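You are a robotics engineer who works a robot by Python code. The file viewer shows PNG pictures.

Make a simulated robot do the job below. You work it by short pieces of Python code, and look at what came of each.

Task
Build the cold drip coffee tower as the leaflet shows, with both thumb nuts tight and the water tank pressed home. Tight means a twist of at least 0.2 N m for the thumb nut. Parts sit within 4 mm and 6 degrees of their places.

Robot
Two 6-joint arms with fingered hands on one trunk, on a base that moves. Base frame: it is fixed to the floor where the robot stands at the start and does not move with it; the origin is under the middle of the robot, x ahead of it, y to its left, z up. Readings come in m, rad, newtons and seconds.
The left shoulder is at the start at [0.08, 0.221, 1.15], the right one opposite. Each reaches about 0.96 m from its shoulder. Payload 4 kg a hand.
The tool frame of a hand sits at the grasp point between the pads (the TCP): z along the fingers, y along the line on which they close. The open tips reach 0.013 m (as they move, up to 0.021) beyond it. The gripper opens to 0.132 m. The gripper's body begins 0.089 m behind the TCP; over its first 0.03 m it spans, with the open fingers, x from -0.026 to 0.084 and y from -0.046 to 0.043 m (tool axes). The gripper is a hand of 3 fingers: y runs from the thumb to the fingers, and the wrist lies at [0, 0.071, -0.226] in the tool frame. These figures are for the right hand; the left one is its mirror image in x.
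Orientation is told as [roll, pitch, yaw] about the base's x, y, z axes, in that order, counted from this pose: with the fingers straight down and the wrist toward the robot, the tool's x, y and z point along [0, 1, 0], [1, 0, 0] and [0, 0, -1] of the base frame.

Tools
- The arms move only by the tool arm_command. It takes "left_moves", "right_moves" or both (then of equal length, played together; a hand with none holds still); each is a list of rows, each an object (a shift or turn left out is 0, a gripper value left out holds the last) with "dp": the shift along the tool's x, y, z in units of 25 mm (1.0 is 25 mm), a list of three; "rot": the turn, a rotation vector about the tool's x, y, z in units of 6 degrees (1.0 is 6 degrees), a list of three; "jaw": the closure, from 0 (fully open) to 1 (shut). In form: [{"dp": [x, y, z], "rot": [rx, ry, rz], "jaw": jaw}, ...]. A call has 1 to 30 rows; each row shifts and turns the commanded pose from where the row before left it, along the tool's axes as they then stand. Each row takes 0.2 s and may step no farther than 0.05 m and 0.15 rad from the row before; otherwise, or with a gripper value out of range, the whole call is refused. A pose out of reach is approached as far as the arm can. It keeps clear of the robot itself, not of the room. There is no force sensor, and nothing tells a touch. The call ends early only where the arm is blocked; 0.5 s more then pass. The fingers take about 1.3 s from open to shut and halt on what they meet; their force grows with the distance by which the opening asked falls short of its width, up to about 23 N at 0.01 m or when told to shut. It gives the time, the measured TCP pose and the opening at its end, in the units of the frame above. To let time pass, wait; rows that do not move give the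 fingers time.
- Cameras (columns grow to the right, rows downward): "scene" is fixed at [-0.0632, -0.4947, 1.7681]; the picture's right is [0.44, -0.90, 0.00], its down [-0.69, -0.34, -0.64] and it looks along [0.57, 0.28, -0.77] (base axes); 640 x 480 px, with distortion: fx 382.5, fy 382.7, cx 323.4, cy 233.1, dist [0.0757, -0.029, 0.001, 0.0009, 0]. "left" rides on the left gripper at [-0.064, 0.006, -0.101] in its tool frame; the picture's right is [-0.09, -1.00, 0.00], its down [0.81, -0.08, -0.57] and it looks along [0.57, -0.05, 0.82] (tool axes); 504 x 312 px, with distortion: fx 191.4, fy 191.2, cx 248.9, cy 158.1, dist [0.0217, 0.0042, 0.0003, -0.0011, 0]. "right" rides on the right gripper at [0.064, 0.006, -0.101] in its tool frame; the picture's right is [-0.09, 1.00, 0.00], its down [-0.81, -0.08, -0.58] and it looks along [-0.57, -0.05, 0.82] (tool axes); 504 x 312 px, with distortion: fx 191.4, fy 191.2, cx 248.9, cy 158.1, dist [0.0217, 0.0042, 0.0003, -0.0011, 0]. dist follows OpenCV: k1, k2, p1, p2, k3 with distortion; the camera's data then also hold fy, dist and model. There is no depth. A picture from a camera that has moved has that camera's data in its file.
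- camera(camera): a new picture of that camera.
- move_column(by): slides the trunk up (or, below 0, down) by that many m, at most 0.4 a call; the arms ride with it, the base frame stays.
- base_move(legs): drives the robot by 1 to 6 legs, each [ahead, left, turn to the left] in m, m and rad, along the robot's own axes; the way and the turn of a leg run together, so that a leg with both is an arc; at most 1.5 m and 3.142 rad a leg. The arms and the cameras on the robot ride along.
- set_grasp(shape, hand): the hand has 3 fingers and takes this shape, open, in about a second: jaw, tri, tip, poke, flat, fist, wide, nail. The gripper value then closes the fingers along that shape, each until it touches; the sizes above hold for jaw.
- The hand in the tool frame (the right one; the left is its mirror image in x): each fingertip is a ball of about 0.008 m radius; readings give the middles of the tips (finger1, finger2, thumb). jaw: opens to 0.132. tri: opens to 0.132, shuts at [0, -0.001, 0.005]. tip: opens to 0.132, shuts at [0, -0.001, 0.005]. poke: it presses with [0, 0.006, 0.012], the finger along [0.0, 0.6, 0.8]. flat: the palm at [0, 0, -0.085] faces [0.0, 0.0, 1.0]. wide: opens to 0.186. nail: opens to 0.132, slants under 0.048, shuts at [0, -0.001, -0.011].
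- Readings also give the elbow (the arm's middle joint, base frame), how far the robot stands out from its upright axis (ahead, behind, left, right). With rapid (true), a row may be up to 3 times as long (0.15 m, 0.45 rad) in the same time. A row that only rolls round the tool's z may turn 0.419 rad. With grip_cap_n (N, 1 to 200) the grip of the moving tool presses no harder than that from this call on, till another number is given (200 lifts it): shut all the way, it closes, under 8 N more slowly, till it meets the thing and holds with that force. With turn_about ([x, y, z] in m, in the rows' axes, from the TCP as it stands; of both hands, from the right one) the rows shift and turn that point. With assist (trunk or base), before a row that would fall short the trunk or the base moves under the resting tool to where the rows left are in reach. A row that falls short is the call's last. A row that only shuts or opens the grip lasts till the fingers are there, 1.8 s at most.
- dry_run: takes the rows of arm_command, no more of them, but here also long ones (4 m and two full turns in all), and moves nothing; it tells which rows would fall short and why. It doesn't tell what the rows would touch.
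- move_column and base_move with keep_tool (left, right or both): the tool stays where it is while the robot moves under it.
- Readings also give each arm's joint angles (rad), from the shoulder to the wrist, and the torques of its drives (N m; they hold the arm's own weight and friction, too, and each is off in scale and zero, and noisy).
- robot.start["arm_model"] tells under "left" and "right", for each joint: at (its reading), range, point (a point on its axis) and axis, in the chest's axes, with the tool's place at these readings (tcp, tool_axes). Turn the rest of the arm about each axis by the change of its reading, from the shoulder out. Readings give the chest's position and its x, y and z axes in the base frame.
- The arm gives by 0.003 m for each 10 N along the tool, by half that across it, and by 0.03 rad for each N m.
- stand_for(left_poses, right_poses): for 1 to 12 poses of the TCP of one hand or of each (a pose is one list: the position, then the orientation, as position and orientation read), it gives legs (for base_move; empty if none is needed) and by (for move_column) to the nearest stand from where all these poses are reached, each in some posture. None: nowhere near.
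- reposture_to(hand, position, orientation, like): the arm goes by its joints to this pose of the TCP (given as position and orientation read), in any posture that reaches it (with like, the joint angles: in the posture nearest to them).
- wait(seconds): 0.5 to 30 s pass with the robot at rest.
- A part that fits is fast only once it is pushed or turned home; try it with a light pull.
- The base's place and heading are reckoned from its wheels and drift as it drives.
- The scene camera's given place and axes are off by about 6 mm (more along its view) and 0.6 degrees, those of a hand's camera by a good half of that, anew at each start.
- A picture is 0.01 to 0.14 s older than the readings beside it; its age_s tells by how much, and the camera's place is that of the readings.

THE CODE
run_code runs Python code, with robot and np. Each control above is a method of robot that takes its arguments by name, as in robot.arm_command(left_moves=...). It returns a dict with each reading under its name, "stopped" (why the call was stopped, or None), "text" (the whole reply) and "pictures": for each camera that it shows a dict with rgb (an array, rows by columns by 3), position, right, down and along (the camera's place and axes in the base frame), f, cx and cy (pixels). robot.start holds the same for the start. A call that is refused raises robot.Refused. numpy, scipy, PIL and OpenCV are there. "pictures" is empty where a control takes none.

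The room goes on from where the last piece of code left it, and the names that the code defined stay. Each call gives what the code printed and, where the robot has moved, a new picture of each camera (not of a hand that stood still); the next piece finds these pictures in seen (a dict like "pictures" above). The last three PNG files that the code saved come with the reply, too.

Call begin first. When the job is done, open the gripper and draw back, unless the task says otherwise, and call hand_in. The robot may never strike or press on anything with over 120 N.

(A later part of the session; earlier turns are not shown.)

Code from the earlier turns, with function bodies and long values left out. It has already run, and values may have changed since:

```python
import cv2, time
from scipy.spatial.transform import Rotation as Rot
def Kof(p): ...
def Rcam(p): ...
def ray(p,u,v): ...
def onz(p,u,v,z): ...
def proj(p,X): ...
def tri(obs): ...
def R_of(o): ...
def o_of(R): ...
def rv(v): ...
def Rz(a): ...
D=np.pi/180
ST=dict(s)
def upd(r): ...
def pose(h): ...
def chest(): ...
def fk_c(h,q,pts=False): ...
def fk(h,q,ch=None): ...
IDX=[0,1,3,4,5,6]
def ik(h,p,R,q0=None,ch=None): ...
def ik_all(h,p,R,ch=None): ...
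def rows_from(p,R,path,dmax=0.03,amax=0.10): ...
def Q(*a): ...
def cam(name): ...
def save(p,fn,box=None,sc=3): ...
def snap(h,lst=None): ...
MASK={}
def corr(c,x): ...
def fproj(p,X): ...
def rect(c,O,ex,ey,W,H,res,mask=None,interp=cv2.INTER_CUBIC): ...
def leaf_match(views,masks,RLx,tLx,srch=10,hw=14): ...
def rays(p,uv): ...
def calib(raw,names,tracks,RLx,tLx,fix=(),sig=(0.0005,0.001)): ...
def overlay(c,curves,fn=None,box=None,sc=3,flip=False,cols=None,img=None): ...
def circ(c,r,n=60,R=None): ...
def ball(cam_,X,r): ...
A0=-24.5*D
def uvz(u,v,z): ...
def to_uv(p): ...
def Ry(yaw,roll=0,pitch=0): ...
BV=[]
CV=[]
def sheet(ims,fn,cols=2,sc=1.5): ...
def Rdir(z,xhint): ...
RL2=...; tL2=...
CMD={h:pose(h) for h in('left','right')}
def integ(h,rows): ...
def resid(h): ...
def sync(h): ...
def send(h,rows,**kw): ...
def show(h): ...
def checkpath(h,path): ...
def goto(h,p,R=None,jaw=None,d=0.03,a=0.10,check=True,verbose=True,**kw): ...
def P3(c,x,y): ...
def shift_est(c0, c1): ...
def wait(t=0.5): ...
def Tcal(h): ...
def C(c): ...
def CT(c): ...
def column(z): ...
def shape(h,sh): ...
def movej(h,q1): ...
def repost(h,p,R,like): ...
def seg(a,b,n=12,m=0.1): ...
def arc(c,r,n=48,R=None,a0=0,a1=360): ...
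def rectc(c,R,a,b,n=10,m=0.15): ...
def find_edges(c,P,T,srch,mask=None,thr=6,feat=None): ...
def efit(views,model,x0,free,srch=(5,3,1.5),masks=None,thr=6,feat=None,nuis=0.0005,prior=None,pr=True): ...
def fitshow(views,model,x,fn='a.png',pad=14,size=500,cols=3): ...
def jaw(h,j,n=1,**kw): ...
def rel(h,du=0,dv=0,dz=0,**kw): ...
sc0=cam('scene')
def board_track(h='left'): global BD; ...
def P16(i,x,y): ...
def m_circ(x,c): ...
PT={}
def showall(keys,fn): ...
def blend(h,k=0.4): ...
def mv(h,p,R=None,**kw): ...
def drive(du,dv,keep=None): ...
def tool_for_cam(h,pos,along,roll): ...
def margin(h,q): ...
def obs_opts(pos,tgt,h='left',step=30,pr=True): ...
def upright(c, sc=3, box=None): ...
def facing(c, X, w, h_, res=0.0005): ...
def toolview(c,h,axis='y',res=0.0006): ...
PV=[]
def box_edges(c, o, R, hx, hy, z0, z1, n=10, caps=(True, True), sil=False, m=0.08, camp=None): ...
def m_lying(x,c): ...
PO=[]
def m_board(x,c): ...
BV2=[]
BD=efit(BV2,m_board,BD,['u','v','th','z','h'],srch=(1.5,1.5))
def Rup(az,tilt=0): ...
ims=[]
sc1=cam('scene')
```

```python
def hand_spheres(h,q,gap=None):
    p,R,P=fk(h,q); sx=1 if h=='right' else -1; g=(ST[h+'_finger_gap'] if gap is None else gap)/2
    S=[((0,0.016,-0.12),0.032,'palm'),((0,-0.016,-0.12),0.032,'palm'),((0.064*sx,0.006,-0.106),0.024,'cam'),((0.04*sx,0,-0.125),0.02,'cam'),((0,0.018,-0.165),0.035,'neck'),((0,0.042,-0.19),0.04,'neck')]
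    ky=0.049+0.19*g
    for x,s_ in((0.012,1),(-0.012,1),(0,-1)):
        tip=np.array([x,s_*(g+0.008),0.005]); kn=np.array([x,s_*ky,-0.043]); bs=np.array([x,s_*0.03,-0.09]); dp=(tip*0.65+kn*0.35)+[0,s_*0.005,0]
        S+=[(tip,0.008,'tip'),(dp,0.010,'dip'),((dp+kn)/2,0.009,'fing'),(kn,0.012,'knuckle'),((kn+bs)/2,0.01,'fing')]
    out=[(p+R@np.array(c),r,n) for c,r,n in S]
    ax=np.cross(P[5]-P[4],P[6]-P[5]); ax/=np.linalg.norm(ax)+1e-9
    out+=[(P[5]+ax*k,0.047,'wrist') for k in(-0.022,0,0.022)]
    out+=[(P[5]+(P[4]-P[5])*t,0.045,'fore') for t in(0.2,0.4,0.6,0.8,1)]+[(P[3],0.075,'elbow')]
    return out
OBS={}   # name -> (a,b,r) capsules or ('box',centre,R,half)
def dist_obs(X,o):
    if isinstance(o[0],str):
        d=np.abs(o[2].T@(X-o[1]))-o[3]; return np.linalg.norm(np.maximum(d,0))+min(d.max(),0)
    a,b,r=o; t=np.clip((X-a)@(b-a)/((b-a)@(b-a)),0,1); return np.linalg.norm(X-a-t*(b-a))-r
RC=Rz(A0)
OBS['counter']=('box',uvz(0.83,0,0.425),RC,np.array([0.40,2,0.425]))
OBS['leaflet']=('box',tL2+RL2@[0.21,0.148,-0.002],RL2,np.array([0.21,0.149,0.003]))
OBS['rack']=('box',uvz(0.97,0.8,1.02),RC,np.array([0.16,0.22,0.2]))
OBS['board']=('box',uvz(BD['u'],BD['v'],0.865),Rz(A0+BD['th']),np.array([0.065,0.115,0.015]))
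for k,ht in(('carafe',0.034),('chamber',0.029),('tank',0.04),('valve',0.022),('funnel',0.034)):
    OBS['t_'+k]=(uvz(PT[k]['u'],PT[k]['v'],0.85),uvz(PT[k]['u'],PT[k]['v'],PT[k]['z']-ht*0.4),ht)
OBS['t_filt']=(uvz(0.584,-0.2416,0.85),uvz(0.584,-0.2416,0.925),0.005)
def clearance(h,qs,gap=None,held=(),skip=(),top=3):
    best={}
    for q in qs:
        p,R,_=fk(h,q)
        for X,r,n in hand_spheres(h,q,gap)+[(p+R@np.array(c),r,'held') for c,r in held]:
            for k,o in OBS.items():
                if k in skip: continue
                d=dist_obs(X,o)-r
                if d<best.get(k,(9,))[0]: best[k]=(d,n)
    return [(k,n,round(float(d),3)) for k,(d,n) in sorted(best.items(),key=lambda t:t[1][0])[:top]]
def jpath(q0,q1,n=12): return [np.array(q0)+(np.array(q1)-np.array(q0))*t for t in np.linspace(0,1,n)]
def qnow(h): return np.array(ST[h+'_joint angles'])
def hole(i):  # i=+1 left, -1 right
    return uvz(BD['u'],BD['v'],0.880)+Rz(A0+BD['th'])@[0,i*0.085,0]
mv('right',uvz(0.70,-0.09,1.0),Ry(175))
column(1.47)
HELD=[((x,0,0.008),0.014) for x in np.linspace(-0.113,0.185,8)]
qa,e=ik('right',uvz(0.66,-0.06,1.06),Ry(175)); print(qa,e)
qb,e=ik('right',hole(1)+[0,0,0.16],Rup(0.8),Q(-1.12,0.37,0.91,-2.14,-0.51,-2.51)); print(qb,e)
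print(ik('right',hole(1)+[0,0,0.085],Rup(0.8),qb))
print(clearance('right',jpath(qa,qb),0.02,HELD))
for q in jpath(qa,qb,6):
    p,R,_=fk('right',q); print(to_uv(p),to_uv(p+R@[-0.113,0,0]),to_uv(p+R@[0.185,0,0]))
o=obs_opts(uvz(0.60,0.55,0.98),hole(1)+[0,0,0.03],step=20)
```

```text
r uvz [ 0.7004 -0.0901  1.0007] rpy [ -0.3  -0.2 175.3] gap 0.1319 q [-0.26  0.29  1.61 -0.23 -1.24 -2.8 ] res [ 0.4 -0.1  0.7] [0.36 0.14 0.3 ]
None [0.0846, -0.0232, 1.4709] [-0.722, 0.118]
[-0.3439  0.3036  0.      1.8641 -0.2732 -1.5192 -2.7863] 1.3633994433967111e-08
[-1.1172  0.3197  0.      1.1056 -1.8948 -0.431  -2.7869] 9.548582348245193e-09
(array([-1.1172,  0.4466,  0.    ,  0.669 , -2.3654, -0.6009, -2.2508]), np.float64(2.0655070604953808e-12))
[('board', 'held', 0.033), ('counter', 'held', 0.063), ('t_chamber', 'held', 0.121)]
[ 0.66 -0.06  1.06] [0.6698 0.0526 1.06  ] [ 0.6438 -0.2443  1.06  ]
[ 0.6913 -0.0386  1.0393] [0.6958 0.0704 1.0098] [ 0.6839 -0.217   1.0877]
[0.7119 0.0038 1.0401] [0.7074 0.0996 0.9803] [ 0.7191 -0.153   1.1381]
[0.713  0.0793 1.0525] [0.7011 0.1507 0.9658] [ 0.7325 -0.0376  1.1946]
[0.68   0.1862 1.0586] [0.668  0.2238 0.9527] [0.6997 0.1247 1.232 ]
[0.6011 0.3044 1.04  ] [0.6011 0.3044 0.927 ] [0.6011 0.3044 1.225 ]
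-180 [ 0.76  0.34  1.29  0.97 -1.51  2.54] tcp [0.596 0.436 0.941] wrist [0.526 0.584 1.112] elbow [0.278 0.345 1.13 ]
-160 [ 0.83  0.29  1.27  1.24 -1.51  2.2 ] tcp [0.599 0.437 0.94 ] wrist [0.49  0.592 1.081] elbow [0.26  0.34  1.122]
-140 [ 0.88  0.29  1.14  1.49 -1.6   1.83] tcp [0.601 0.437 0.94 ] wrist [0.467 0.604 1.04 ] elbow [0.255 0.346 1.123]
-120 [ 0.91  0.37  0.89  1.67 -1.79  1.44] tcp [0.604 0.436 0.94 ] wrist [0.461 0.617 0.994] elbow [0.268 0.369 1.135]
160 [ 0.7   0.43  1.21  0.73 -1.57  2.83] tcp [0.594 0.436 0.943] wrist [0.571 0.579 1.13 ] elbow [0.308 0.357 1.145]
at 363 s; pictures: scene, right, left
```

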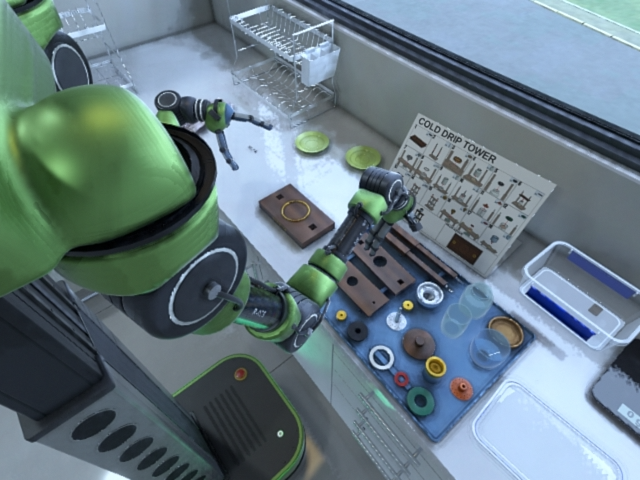

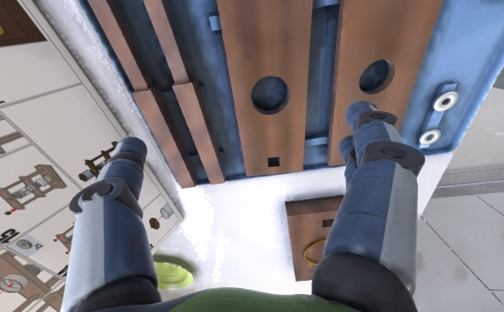

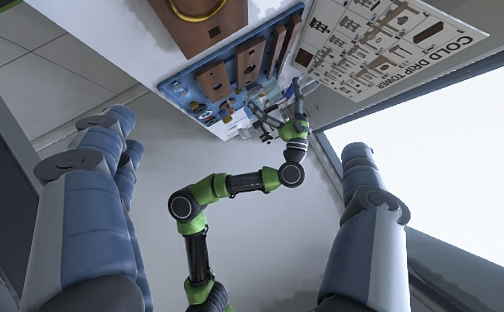

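```python
print(clearance('left',jpath(qnow('left'),o[0][1])))
mv('left',uvz(0.58,0.436,1.05)); mv('left',o[0][2],o[0][3])
def jgap(g): return 1-g/0.132
def post_grasp(x):
    R=Rz(A0+x['th']); return uvz(x['u'],x['v'],0.8775)+R@[-0.0008,-0.113,0],Ry(180+x['th']/D)
pg,Rg=post_grasp(PO[0])
mv('right',pg+[0,0,0.05],Rg,jaw=jgap(0.027)); mv('right',pg+[0,0,0.018],Rg,d=0.012); wait()
c=C(snap('right')); x=efit([c],m_lying,dict(PO[0],z=0.8695),['u','v','th'],srch=(3,2)); print(to_uv(c['tcp'][0]),to_uv(pg)); overlay(c,[np.vstack([l[0] for l in m_lying(x,c)])],'a.png');
```

```text
[('counter', 'tip', 0.067), ('board', 'tip', 0.103), ('rack', 'palm', 0.178)]
l uvz [0.5815 0.4383 1.051 ] rpy [ 53.2  34.2 175.8] gap 0.1317 q [ 0.93  0.3   1.39  1.56 -1.66  2.4 ] res [1.5 2.3 1. ] [-0.2  -0.1  -0.19]
l uvz [0.5968 0.4353 0.9418] rpy [ 38.7   3.6 176.2] gap 0.1317 q [ 0.77  0.32  1.32  0.97 -1.51  2.55] res [ 0.7 -0.9  0.7] [ 0.23 -0.26  0.32]
r uvz [ 0.7566 -0.0939  0.9284] rpy [  0.    0.  179.1] gap 0.0606 q [-0.22  0.42  1.3  -0.17 -1.03 -2.88] res [0.2 0.2 0.9] [-0.   -0.   -0.41]
r uvz [ 0.7563 -0.0953  0.8941] rpy [  0.1  -0.1 179.7] gap 0.026 q [-0.21  0.42  1.2  -0.18 -0.94 -2.86] res [ 0.  -1.2 -1.4] [-0.11  0.06  0.1 ]
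{'u': 0.7574, 'v': 0.0185, 'th': -0.0086} n [48] mad [0.25]
[ 0.7564 -0.0947  0.8947] [ 0.7563 -0.0942  0.8775]
at 369 s; pictures: scene, right, left, a.png
```

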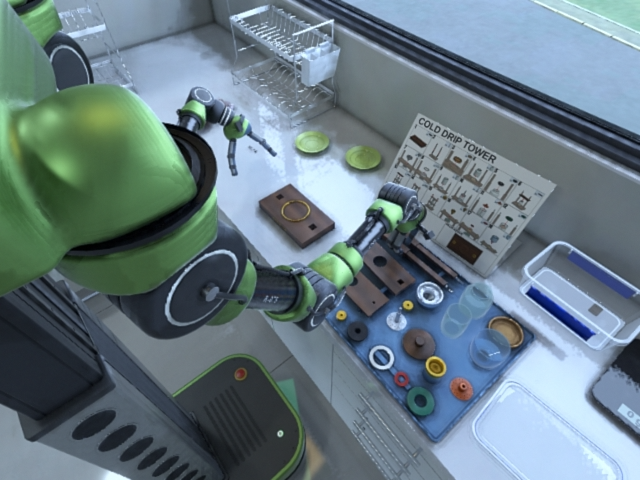

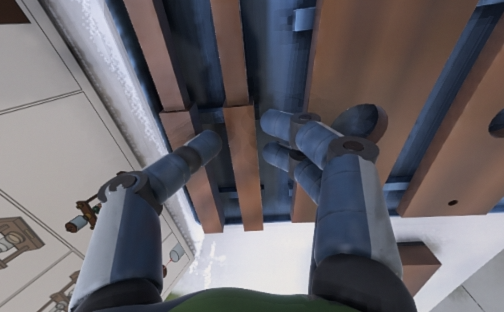

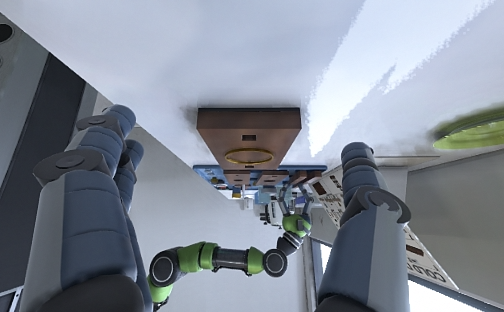

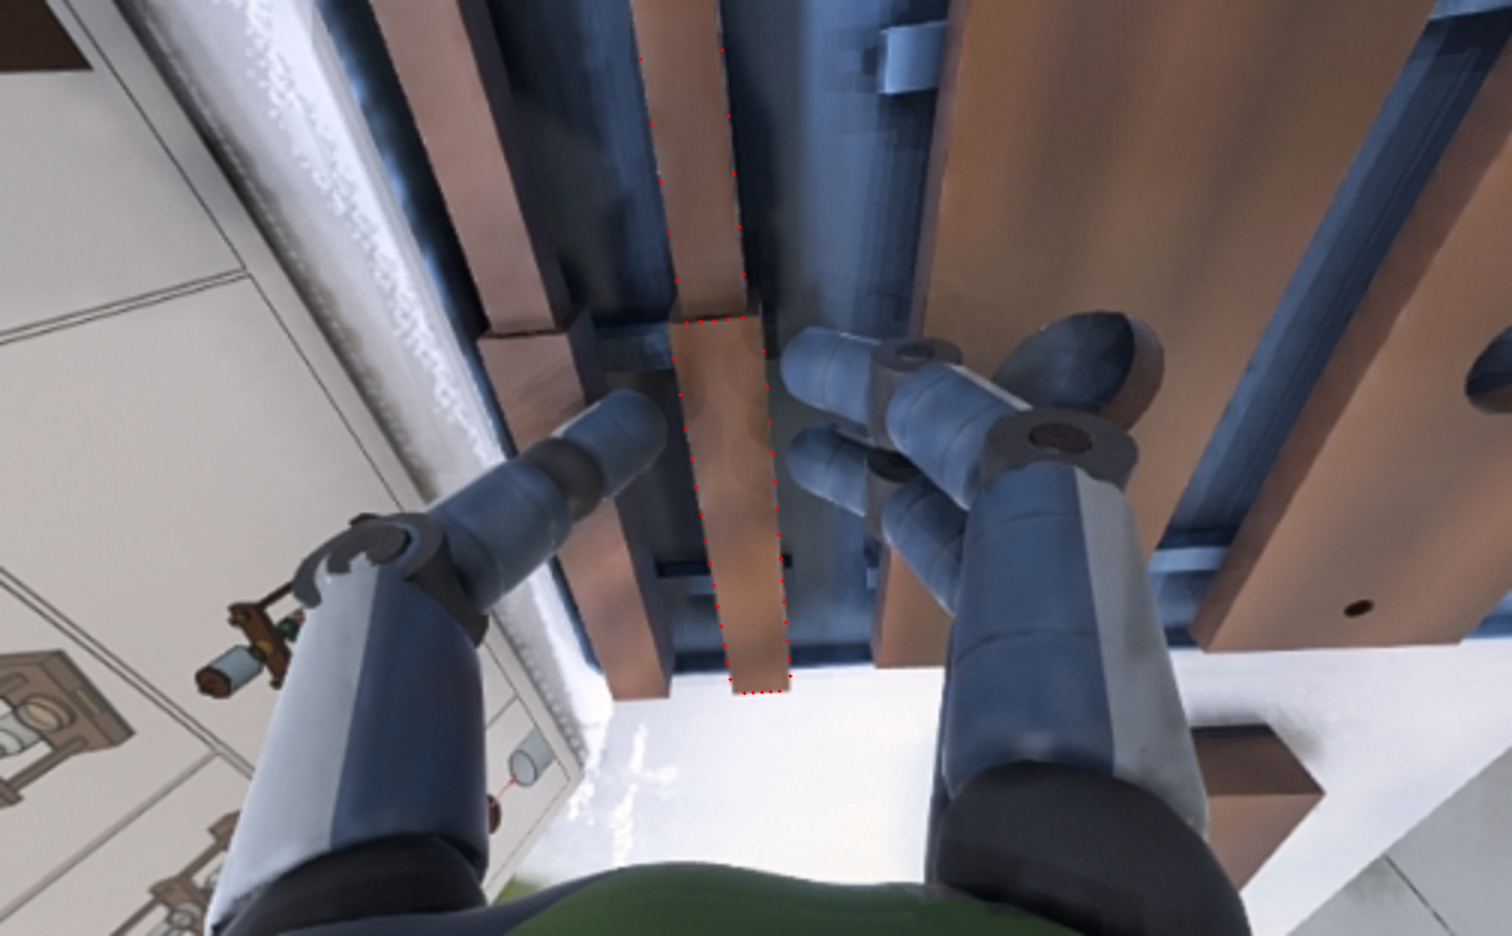

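```python
goto('right',pg+[0,0,-0.001],Rg,d=0.005); wait(); c1=snap('right')
jaw('right',1.0,4,grip_cap_n=200); show('right'); c2=snap('right')
rel('right',0,0,0.03,d=0.008); wait(); c3=snap('right'); print(ST['right_fingertips'])
sheet([c['rgb'][40:260,130:380] for c in(c1,c2,c3)],'a.png',3,2.1)
```

```text
r uvz [ 0.7566 -0.0937  0.8765] rpy [  0.2  -0.1 179.8] gap 0.0262 q [-0.22  0.42  1.14 -0.19 -0.88 -2.85] res [ 0.3  0.5 -0. ] [-0.17  0.06  0.22]
gap 0.0185 [[0.0123, 0.0163, 0.005], [-0.0114, 0.0158, 0.0044], [0.0001, -0.0142, 0.003]]
r uvz [ 0.7554 -0.0935  0.8758] rpy [  0.1  -0.1 179.8] gap 0.0185 q [-0.22  0.42  1.14 -0.19 -0.88 -2.85] res [-0.9  0.7 -0.7] [-0.11  0.06  0.22]
r uvz [ 0.7572 -0.0953  0.9079] rpy [  0.1  -0.1 179.8] gap 0.0185 q [-0.22  0.42  1.24 -0.17 -0.98 -2.87] res [ 0.9 -1.1  1.4] [-0.11  0.06  0.22]
[[0.0123, 0.0163, 0.005], [-0.0114, 0.0158, 0.0044], [0.0001, -0.0142, 0.003]]
at 374 s; pictures: scene, right, a.png
```

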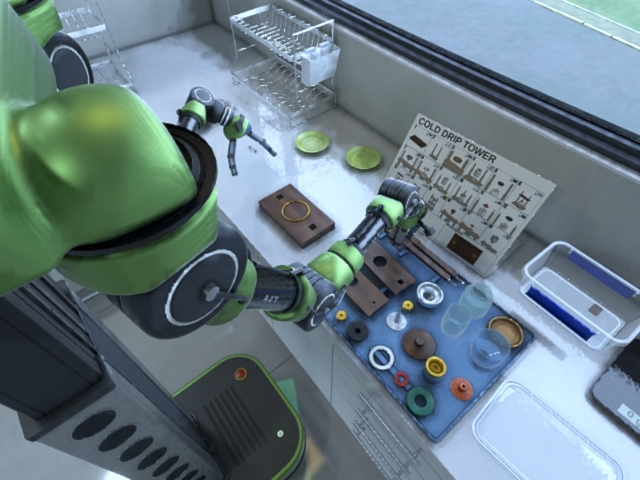

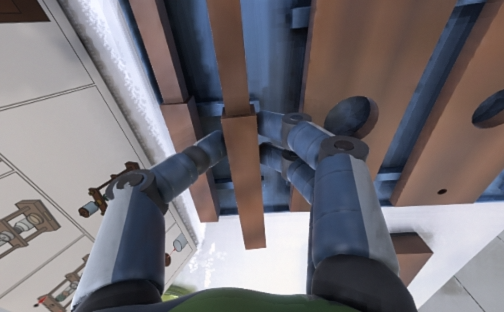

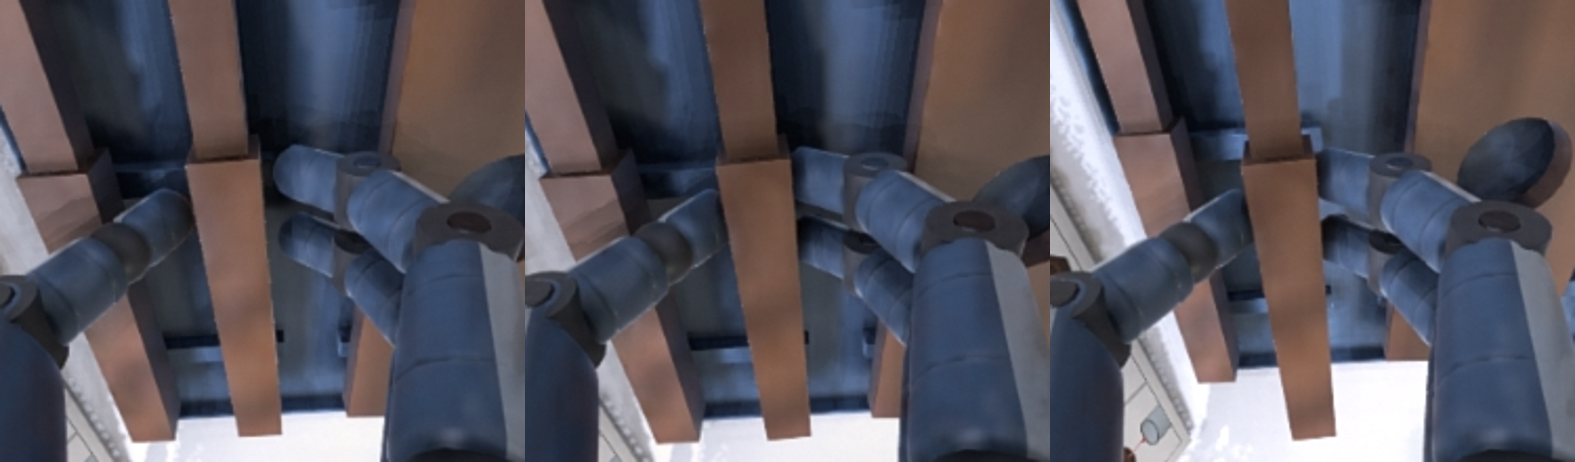

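```python
mv('right',uvz(0.74,-0.09,0.98),d=0.02); mv('right',uvz(0.66,-0.06,1.07),Ry(175))
movej('right',qb); blend('right'); mv('right',hole(1)+[0,0,0.135],Rup(0.8),d=0.012); wait()
cr=C(snap('right')); cl=C(snap('left')); cl['mask']=MASK['left']
def post_pose(x): 
    return uvz(x['u'],x['v'],x['z']),Rz(A0)@rv([x['ru'],x['rv'],0])@Rz(x['th'])
def m_post(x,c):
    o,R=post_pose(x); cp=c['position']
    if '_R0' in x: o_,R_=post_pose(x['_R0']); cp=o+R@(R_.T@(cp-o_))
    return box_edges(c,o,R,0.0101,0.0101,0,0.133,16,camp=cp)+box_edges(c,o,R,0.0071,0.0071,0.133,0.273,12,caps=(False,True),camp=cp)
def fitpost(views,x,free=('u','v','z','ru','rv','th'),srch=(4,2.5,1.5),**kw):
    for s_ in srch:
        x=dict(x); x['_R0']={k:x[k] for k in('u','v','z','ru','rv','th')}
        x=efit(views,m_post,x,list(free),srch=(s_,),pr=(s_==srch[-1]),thr=4,**kw)
    return x
p,R=cr['tcp']; b=to_uv(p+R@[-0.113,0,0.007])
xp=fitpost([cr,cl],dict(u=b[0],v=b[1],z=b[2],ru=0,rv=0,th=0.014)); fitshow([cr,cl],m_post,xp,size=800)
```

```text
r uvz [ 0.7396 -0.0892  0.981 ] rpy [  0.2   0.  179.8] gap 0.0184 q [-0.23  0.39  1.49 -0.16 -1.2  -2.9 ] res [-0.4  0.8  1. ] [-0.17  0.    0.22]
r uvz [ 0.6604 -0.0586  1.0692] rpy [ -0.2   0.1 174.8] gap 0.018 q [-0.35  0.31  1.89 -0.28 -1.55 -2.78] res [ 0.4  1.4 -0.8] [ 0.17 -0.07 -0.21]
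r uvz [0.6035 0.3032 1.0402] rpy [ 90.2  -0.1 -89.2] gap 0.0184 q [-1.12  0.31  1.11 -1.9  -0.43 -2.79] res [ 0.5 -0.5 -0.3] [-0.09 -0.2   0.03]
r uvz [0.6024 0.3071 1.0153] rpy [ 90.2  -0.1 -89.2] gap 0.0184 q [-1.12  0.34  1.   -2.06 -0.47 -2.61] res [1.3 2.6 0.3] [-0.11 -0.19  0.03]
{'u': 0.6063, 'v': 0.3062, 'z': 0.903, 'ru': 0.0007, 'rv': -0.0007, 'th': 0.0278} n [58, 51] mad [0.27, 0.21]
at 384 s; pictures: scene, right, a.png
```

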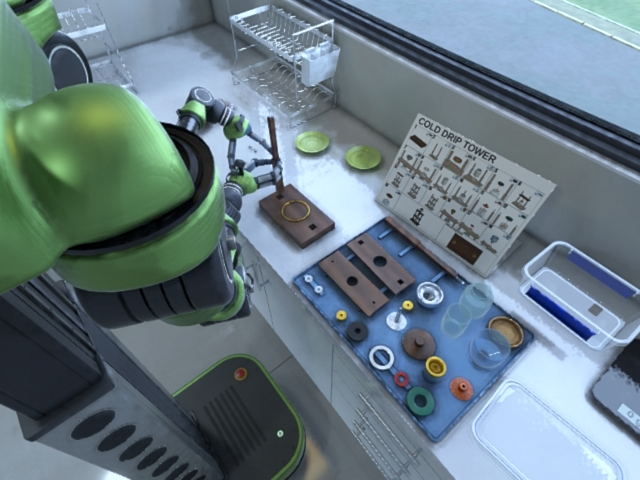

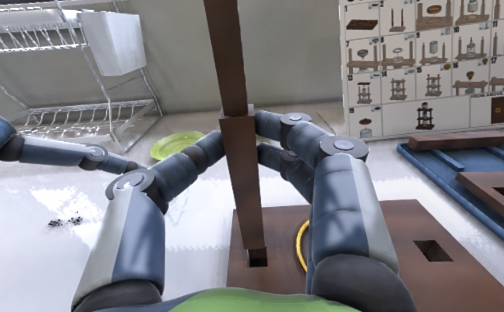

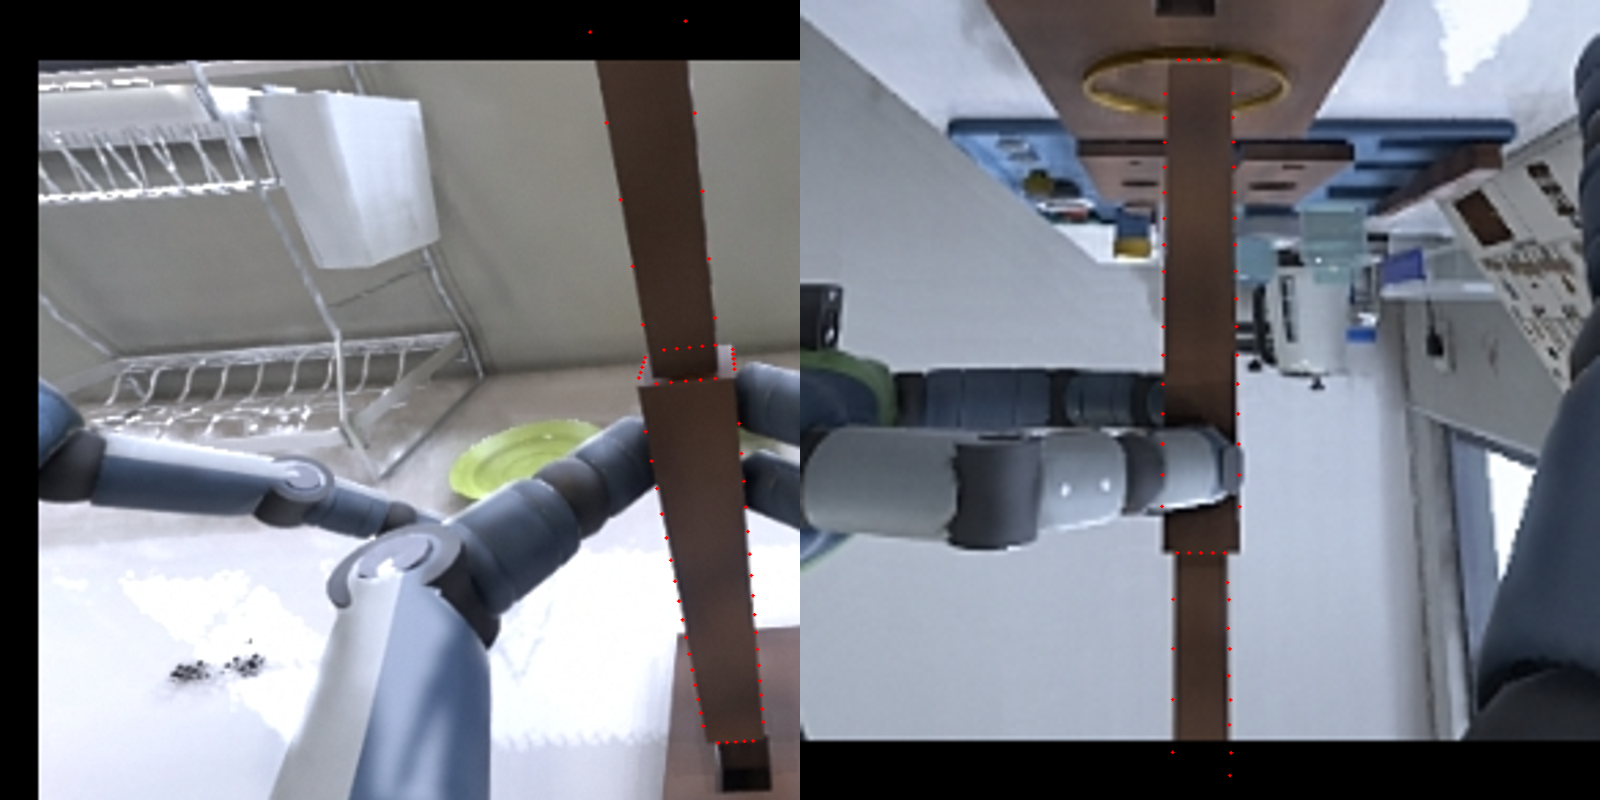

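```python
def occl(c,h):
    # mask of a hand's own fingers from its present opening (coarse)
    m=np.ones(c['rgb'].shape[:2],np.uint8)
    for hh in('left','right'):
        q=qnow(hh); p,R,_=fk(hh,q); pr_,Rr=pose(hh); S=hand_spheres(hh,q)
        for X,r,n in S:
            if hh==h and n not in('tip','dip','fing','knuckle'): continue
            X=pr_+Rr@(R.T@(X-p)); uv,z=fproj(c,X)
            if z>0.02 and np.abs(uv).max()<2000: cv2.circle(m,(int(uv[0]),int(uv[1])),int(c['f']*(r*1.35+0.001)/z*np.sqrt(1+((uv[0]-c['cx'])**2+(uv[1]-c['cy'])**2)/c['f']**2))+1,0,-1)
    if h=='right': m[285:,150:345]=0
    return m
def look(h):
    c=C(snap(h)); c['mask']=occl(c,h); return c
def anchor(c,model,x,sig=0.0012,srch=(3,2,1.5),pr=True):
    # shift the camera so that a known, fixed model fits
    def m2(y,cc): return [(P+[y['a'],y['b'],y['c']],T) for P,T in model(x,cc)]
    y=efit([c],m2,dict(a=0,b=0,c=0),['a','b','c'],srch=srch,prior=dict(a=sig,b=sig,c=sig*0.6),pr=False,thr=4)
    d=dict(c); o=np.array([y['a'],y['b'],y['c']]); d['position']=c['position']-o
    if pr: print('anchor',c['hand'],np.round(to_uv(o)*1e3,1))
    return d
def force(h,tau0):
    q=qnow(h); p,R,P=fk(h,q); J=[]
    for i in IDX:
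        dq=np.zeros(7);dq[i]=1e-4; J.append((fk(h,q+dq)[0]-p)/1e-4)
    dt=(np.array(ST[h+'_joint torques'])-tau0)[IDX]; w=np.array([1/0.5,1/0.7,1/0.4,1/0.12,1/0.12,1/0.1])
    return np.round(to_uv(np.linalg.lstsq(np.array(J)*w[:,None],dt*w,rcond=None)[0]),1)   # force that the hand exerts
def tau(h): return np.array(ST[h+'_joint torques'])
def move_obj(h,o,Ro,o1,R1,gain=1,**kw):
    # move the hand so that the held object goes from (o,Ro) to (o1,R1)
    dR=rv(gain*Rot.from_matrix(R1@Ro.T).as_rotvec()); p,R=CMD[h]
    return goto(h,o+gain*(o1-o)+dR@(p-o),dR@R,**kw)
def see_post(xp,free=('u','v','z','ru','rv','th'),srch=(3,2,1.5)):
    wait(0.6); V=[anchor(look(h),m_board,BD) for h in('right','left')]
    return fitpost(V,xp,free,srch,nuis=0),V
BD['z']=0.8795; BD['h']=0.0205
def post_target(i,z):
    b=to_uv(hole(i)); return dict(u=b[0],v=b[1],z=z,ru=0,rv=0,th=BD['th'])
def perr(xp,xt): print('err mm/deg',np.round([(xp[k]-xt[k])*1e3 for k in('u','v')],2),'z',round(xp['z'],4),np.round([(xp[k]-xt[k])/D for k in('ru','rv','th')],2))
xp,V=see_post(xp); xt=post_target(1,0.884); perr(xp,xt)
move_obj('right',*post_pose(xp),*post_pose(xt),d=0.005)
xp,V=see_post(xt); perr(xp,xt)
def closeup(V,model,x,X,w=0.04,fn='a.png',size=700):
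    ims=[]
    for c in V:
        uv,z=fproj(c,X); r=w*c['f']/z; P=np.vstack([l[0] for l in model(x,c)])
        ims.append(overlay(c,[P],None,(uv[0]-r,uv[1]-r,uv[0]+r,uv[1]+r),size/(2*r),flip=c['down'][2]>0))
    sheet(ims,fn,len(ims),1)
closeup(V,lambda x,c:m_post(x,c)+m_board(BD,c),xp,hole(1)+[0,0,0.01])
```

```text
anchor right [0.4 0.3 0.2]
anchor left [ 0.6 -1.9 -0.4]
{'u': 0.6058, 'v': 0.3057, 'z': 0.9035, 'ru': 0.0009, 'rv': -0.003, 'th': 0.0557} n [47, 64] mad [0.27, 0.19]
err mm/deg [4.67 1.25] z 0.9035 [ 0.05 -0.17  2.36]
r uvz [0.5976 0.3027 0.996 ] rpy [ 90.   -0.2 -91.4] gap 0.0184 q [-1.14  0.38  0.88 -2.11 -0.56 -2.53] res [ 0.3 -1.8  0.3] [-0.14 -0.11  0.14]
anchor right [ 1.  -0.5  0.2]
anchor left [ 0.6 -1.8 -0.2]
{'u': 0.6031, 'v': 0.3054, 'z': 0.8835, 'ru': 0.0045, 'rv': -0.0044, 'th': 0.1794} n [47, 43] mad [0.21, 0.16]
err mm/deg [1.93 1.  ] z 0.8835 [ 0.26 -0.25  9.45]
at 387 s; pictures: scene, right, a.png
```

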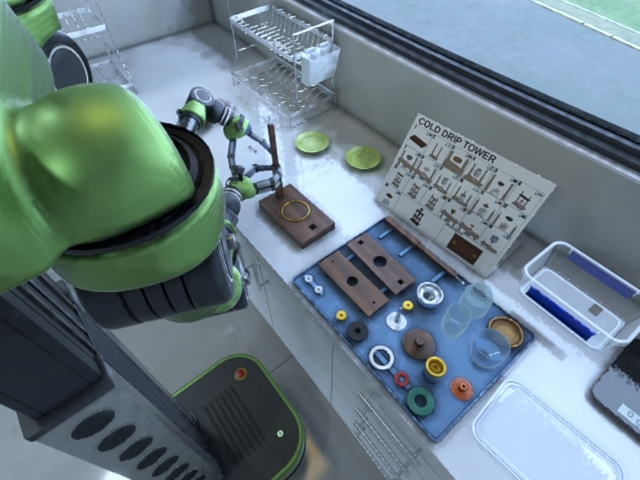

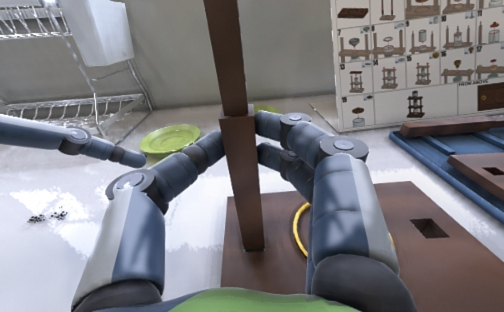

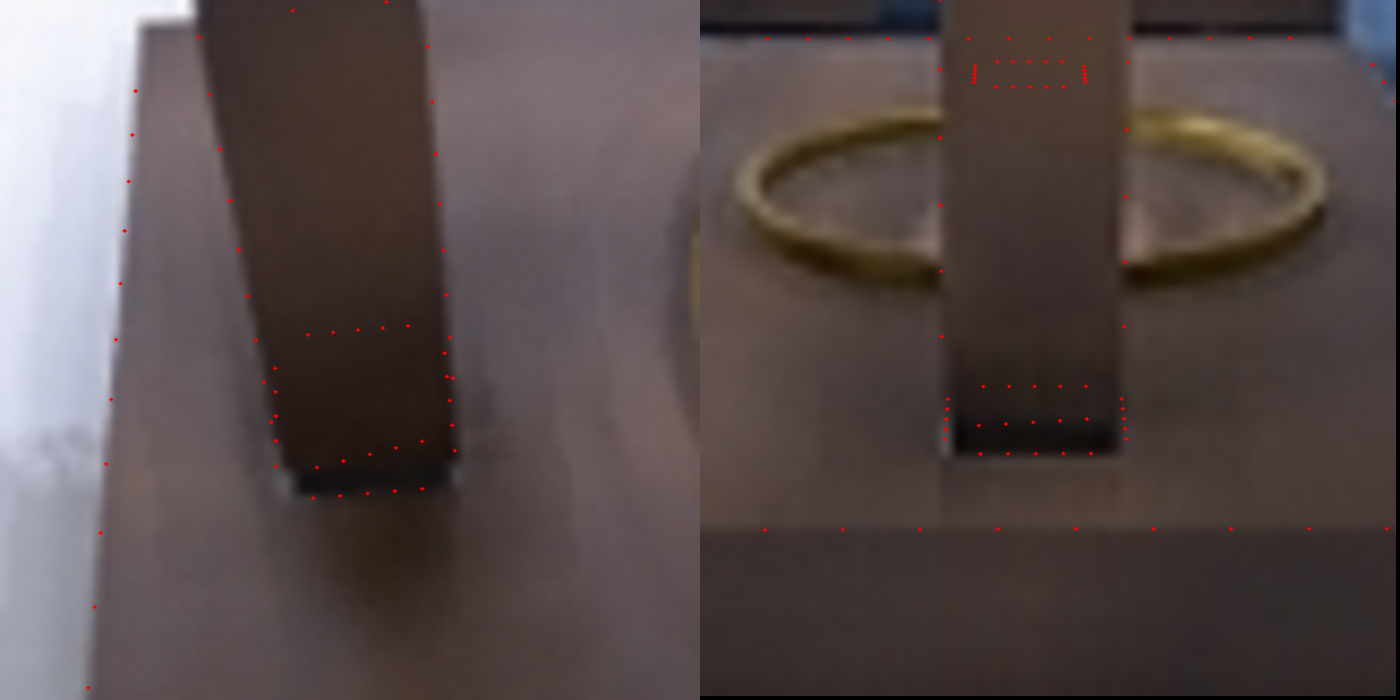

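```python
cn=snap('right')
ims=[]
for c in(c1,c2,cn):
    ct=CT(c); im=rect(ct,np.array([0.045,-0.02,-0.0035]),[0,1,0],[-1,0,0],500,700,0.00008)[0].copy()
    im=np.clip((im.astype(float)-im.min())*255/(np.percentile(im,99)-im.min()),0,255).astype(np.uint8)
    for yy in range(0,700,62): im[yy,::6]=[255,0,0]
    im[::6,250]=[255,0,0]; im[::6,125]=[0,255,0]; im[::6,375]=[0,255,0]
    ims.append(im)
sheet(ims,'a.png',3,1)
```

```text
at 387 s; pictures: a.png
```

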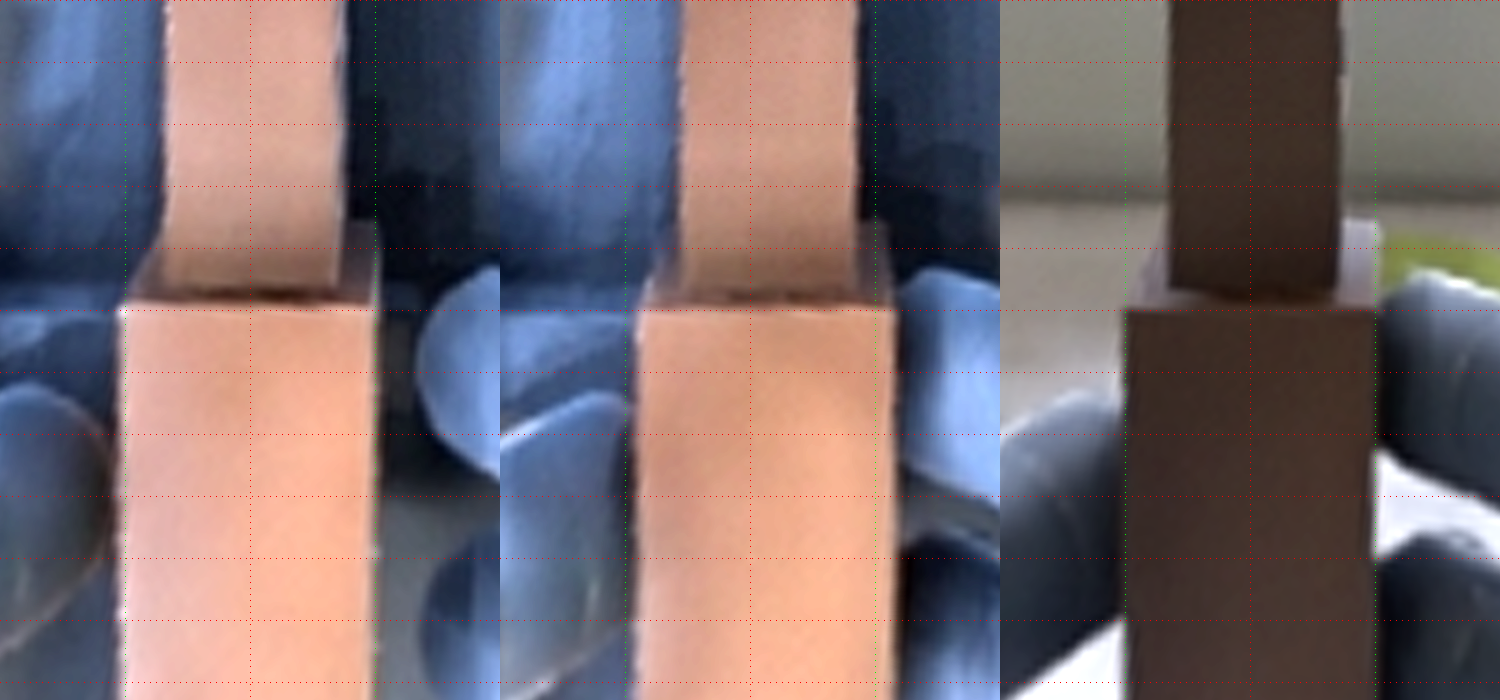

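```python
def hand_az(h='right'):
    z=to_uv(pose(h)[1][:,2]); return np.arctan2(z[1],z[0])
FR=('u','v','z','ru','rv')
xp=fitpost(V,dict(xt,th=hand_az()),FR,(3,2,1.5),nuis=0); perr(xp,xt)
xt=post_target(1,0.883)
for i in range(3):
    move_obj('right',*post_pose(xp),*post_pose(xt),d=0.005)
    xp,V=see_post(dict(xt,th=hand_az()),FR); perr(xp,xt)
    if max(abs(xp['u']-xt['u']),abs(xp['v']-xt['v']))<0.0004: break
closeup(V,lambda x,c:m_post(x,c)+m_board(BD,c),xp,hole(1)+[0,0,0.01],0.03)
```

```text
{'u': 0.6011, 'v': 0.3036, 'z': 0.8837, 'ru': 0.0035, 'rv': -0.001} n [60, 49] mad [0.31, 0.22]
err mm/deg [-0.01 -0.82] z 0.8837 [ 0.2  -0.06 -2.35]
r uvz [0.5974 0.3043 0.9929] rpy [ 89.9  -0.2 -89.5] gap 0.0184 q [-1.13  0.36  0.9  -2.15 -0.52 -2.5 ] res [-0.  -1.2 -2. ] [ 0.07 -0.05 -0.32]
anchor right [ 0.4 -0.7 -0.5]
anchor left [ 0.5 -1.9 -0.4]
{'u': 0.6007, 'v': 0.3048, 'z': 0.8823, 'ru': -0.0016, 'rv': 0.0007} n [66, 42] mad [0.43, 0.15]
err mm/deg [-0.48  0.38] z 0.8823 [-0.09  0.04 -0.35]
r uvz [0.5992 0.3048 0.9951] rpy [ 89.9  -0.5 -88.9] gap 0.0184 q [-1.13  0.36  0.91 -2.15 -0.5  -2.5 ] res [ 1.4 -0.1 -0.5] [-0.26 -0.01 -0.1 ]
anchor right [0.8 0.6 0.5]
anchor left [ 0.7 -1.9 -0.5]
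{'u': 0.6011, 'v': 0.3047, 'z': 0.8831, 'ru': -0.0047, 'rv': 0.001} n [65, 42] mad [0.37, 0.21]
err mm/deg [-0.04  0.27] z 0.8831 [-0.27  0.06  0.22]
at 389 s; pictures: scene, a.png
```

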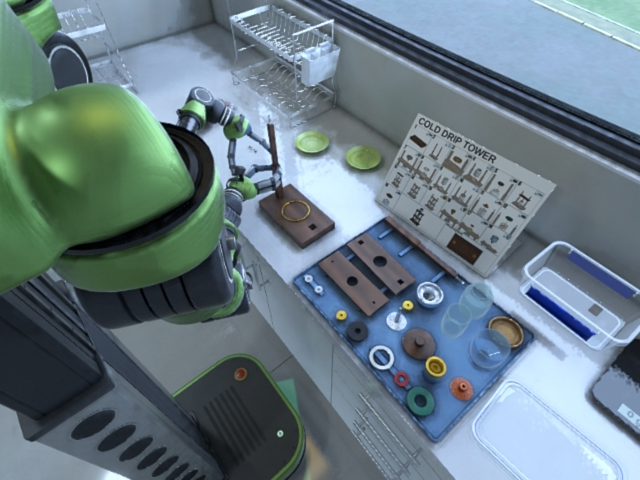

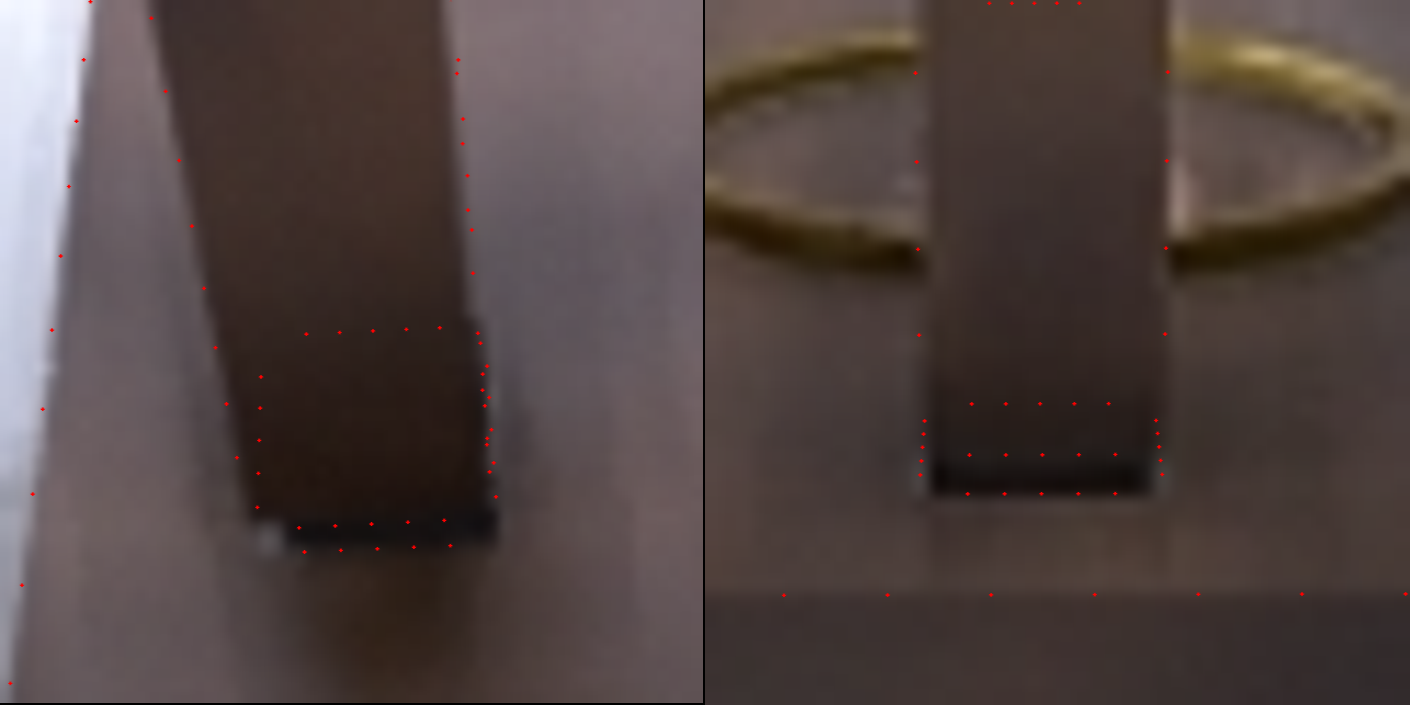

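```python
rel('right',-0.0001,-0.0005,-0.001,verbose=False); wait(); t0=tau('right')
def post_z(xp):
    wait(0.6); cl=anchor(look('left'),m_board,BD,pr=False)
    def m(x,c):
        o,R=post_pose(x); L=[]
        for hw,a,b in((0.01,0.04,0.133),(0.007,0.135,0.2)): L+=box_edges(c,o,R,hw,hw,a,b,12,caps=(False,hw>0.008))
        return L
    return efit([cl],m,xp,['u','z','rv'],srch=(4,2,1.5),pr=False,thr=4),cl
for i in range(3):
    rel('right',0,0,-0.002,d=0.001,verbose=False); xp['z']-=0.002; xp,cl=post_z(xp); print('z',round(xp['z'],4),'u',round(xp['u'],4),'rv',round(xp['rv']/D,2),'F',force('right',t0),resid('right')[0].round(1))
cr=look('right'); closeup([cr,cl],lambda x,c:m_post(x,c),xp,hole(1)+[0,0,0.01],0.03)
```

```text
z 0.8804 u 0.6011 rv 0.14 F [-0.7 -0.   0.2] [ 0.5 -0.7 -0.9]
z 0.8784 u 0.6012 rv 0.11 F [-0.9 -0.7  0.4] [ 1.1 -2.1  0.5]
z 0.8762 u 0.6014 rv 0.31 F [-1.  -0.6  0.1] [ 1.5 -0.1 -0.6]
at 394 s; pictures: scene, right, a.png
```

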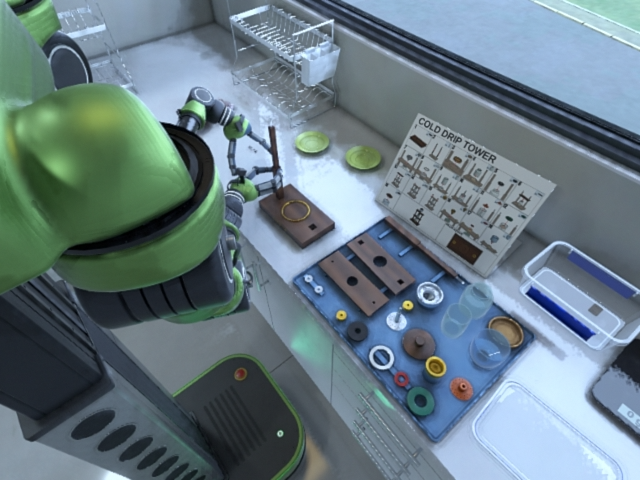

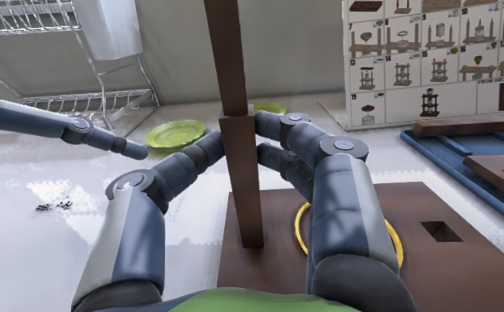

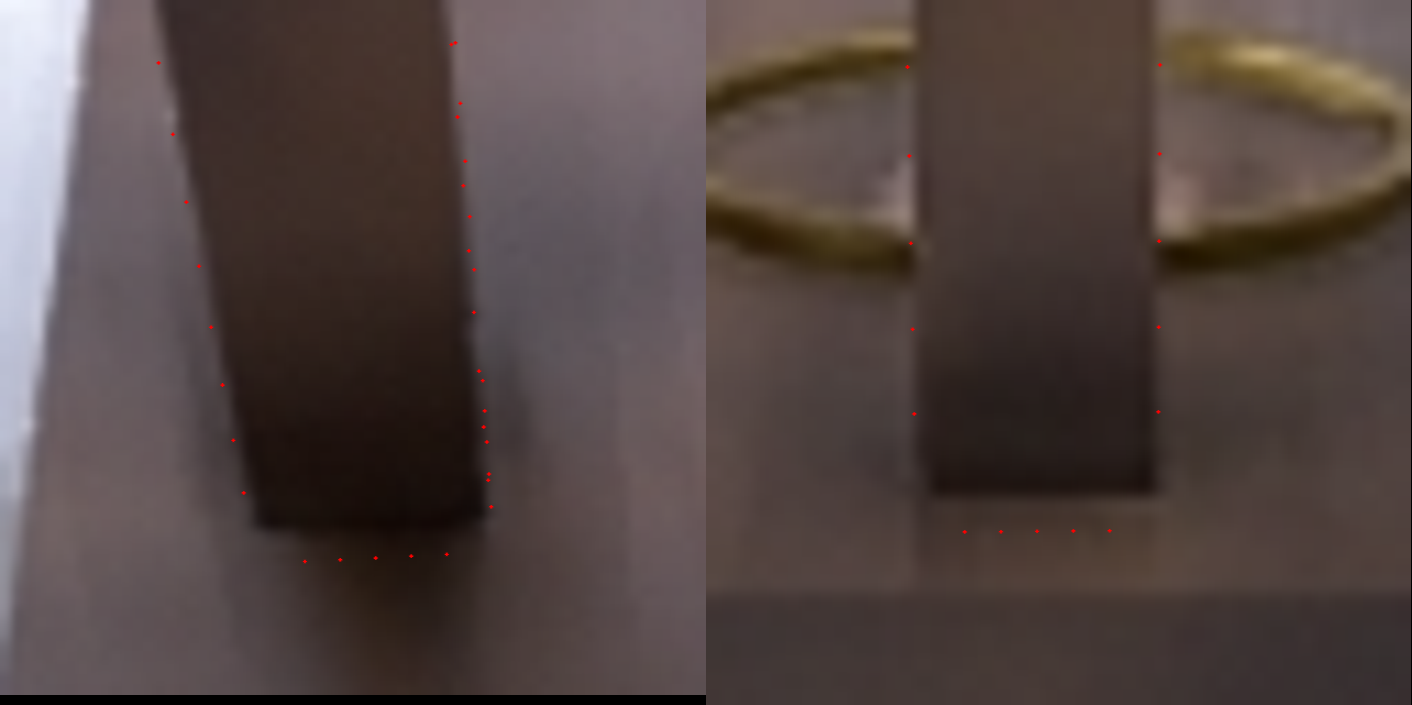

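```python
def push_post(xp,n=12,fmax=9):
    for i in range(n):
        z0=xp['z']; rel('right',0,0,-0.003,d=0.0015,verbose=False); xp['z']-=0.0015; xp,cl=post_z(xp); F=force('right',t0)
        print('z',round(xp['z'],4),'u',round(xp['u'],4),'rv',round(xp['rv']/D,2),'F',F,resid('right')[0].round(1),ST['right_finger_gap'])
        if np.linalg.norm(F)>fmax or z0-xp['z']<0.0006: break
    return xp,cl
xp,cl=push_post(xp)
cr=look('right'); fitshow([cr,cl],m_post,xp,size=700)
```

```text
z 0.8731 u 0.6015 rv 0.34 F [-0.4 -0.1  0.4] [ 0.5 -1.  -0.6] 0.0184
z 0.871 u 0.6013 rv 0.12 F [-1.1 -0.8  0.2] [ 0.9 -1.1 -0.1] 0.0185
z 0.8674 u 0.6011 rv 0.12 F [-0.7 -0.7  0.6] [ 0.3 -0.9 -1.4] 0.0181
z 0.8668 u 0.6012 rv 0.05 F [ 0.  -0.6  0.5] [ 0.4 -1.4 -1.7] 0.0181
z 0.8647 u 0.6014 rv 0.27 F [-0.1 -0.7  0.2] [ 0.6 -1.2 -1.8] 0.0181
z 0.8608 u 0.6012 rv -0.1 F [-0.4 -0.6  0.2] [-0.6 -1.8 -2.3] 0.0181
z 0.8723 u 0.6012 rv -0.04 F [ 0.2 -0.2 -4.9] [-0.2 -1.5  0.4] 0.0181
at 404 s; pictures: scene, right, a.png
```

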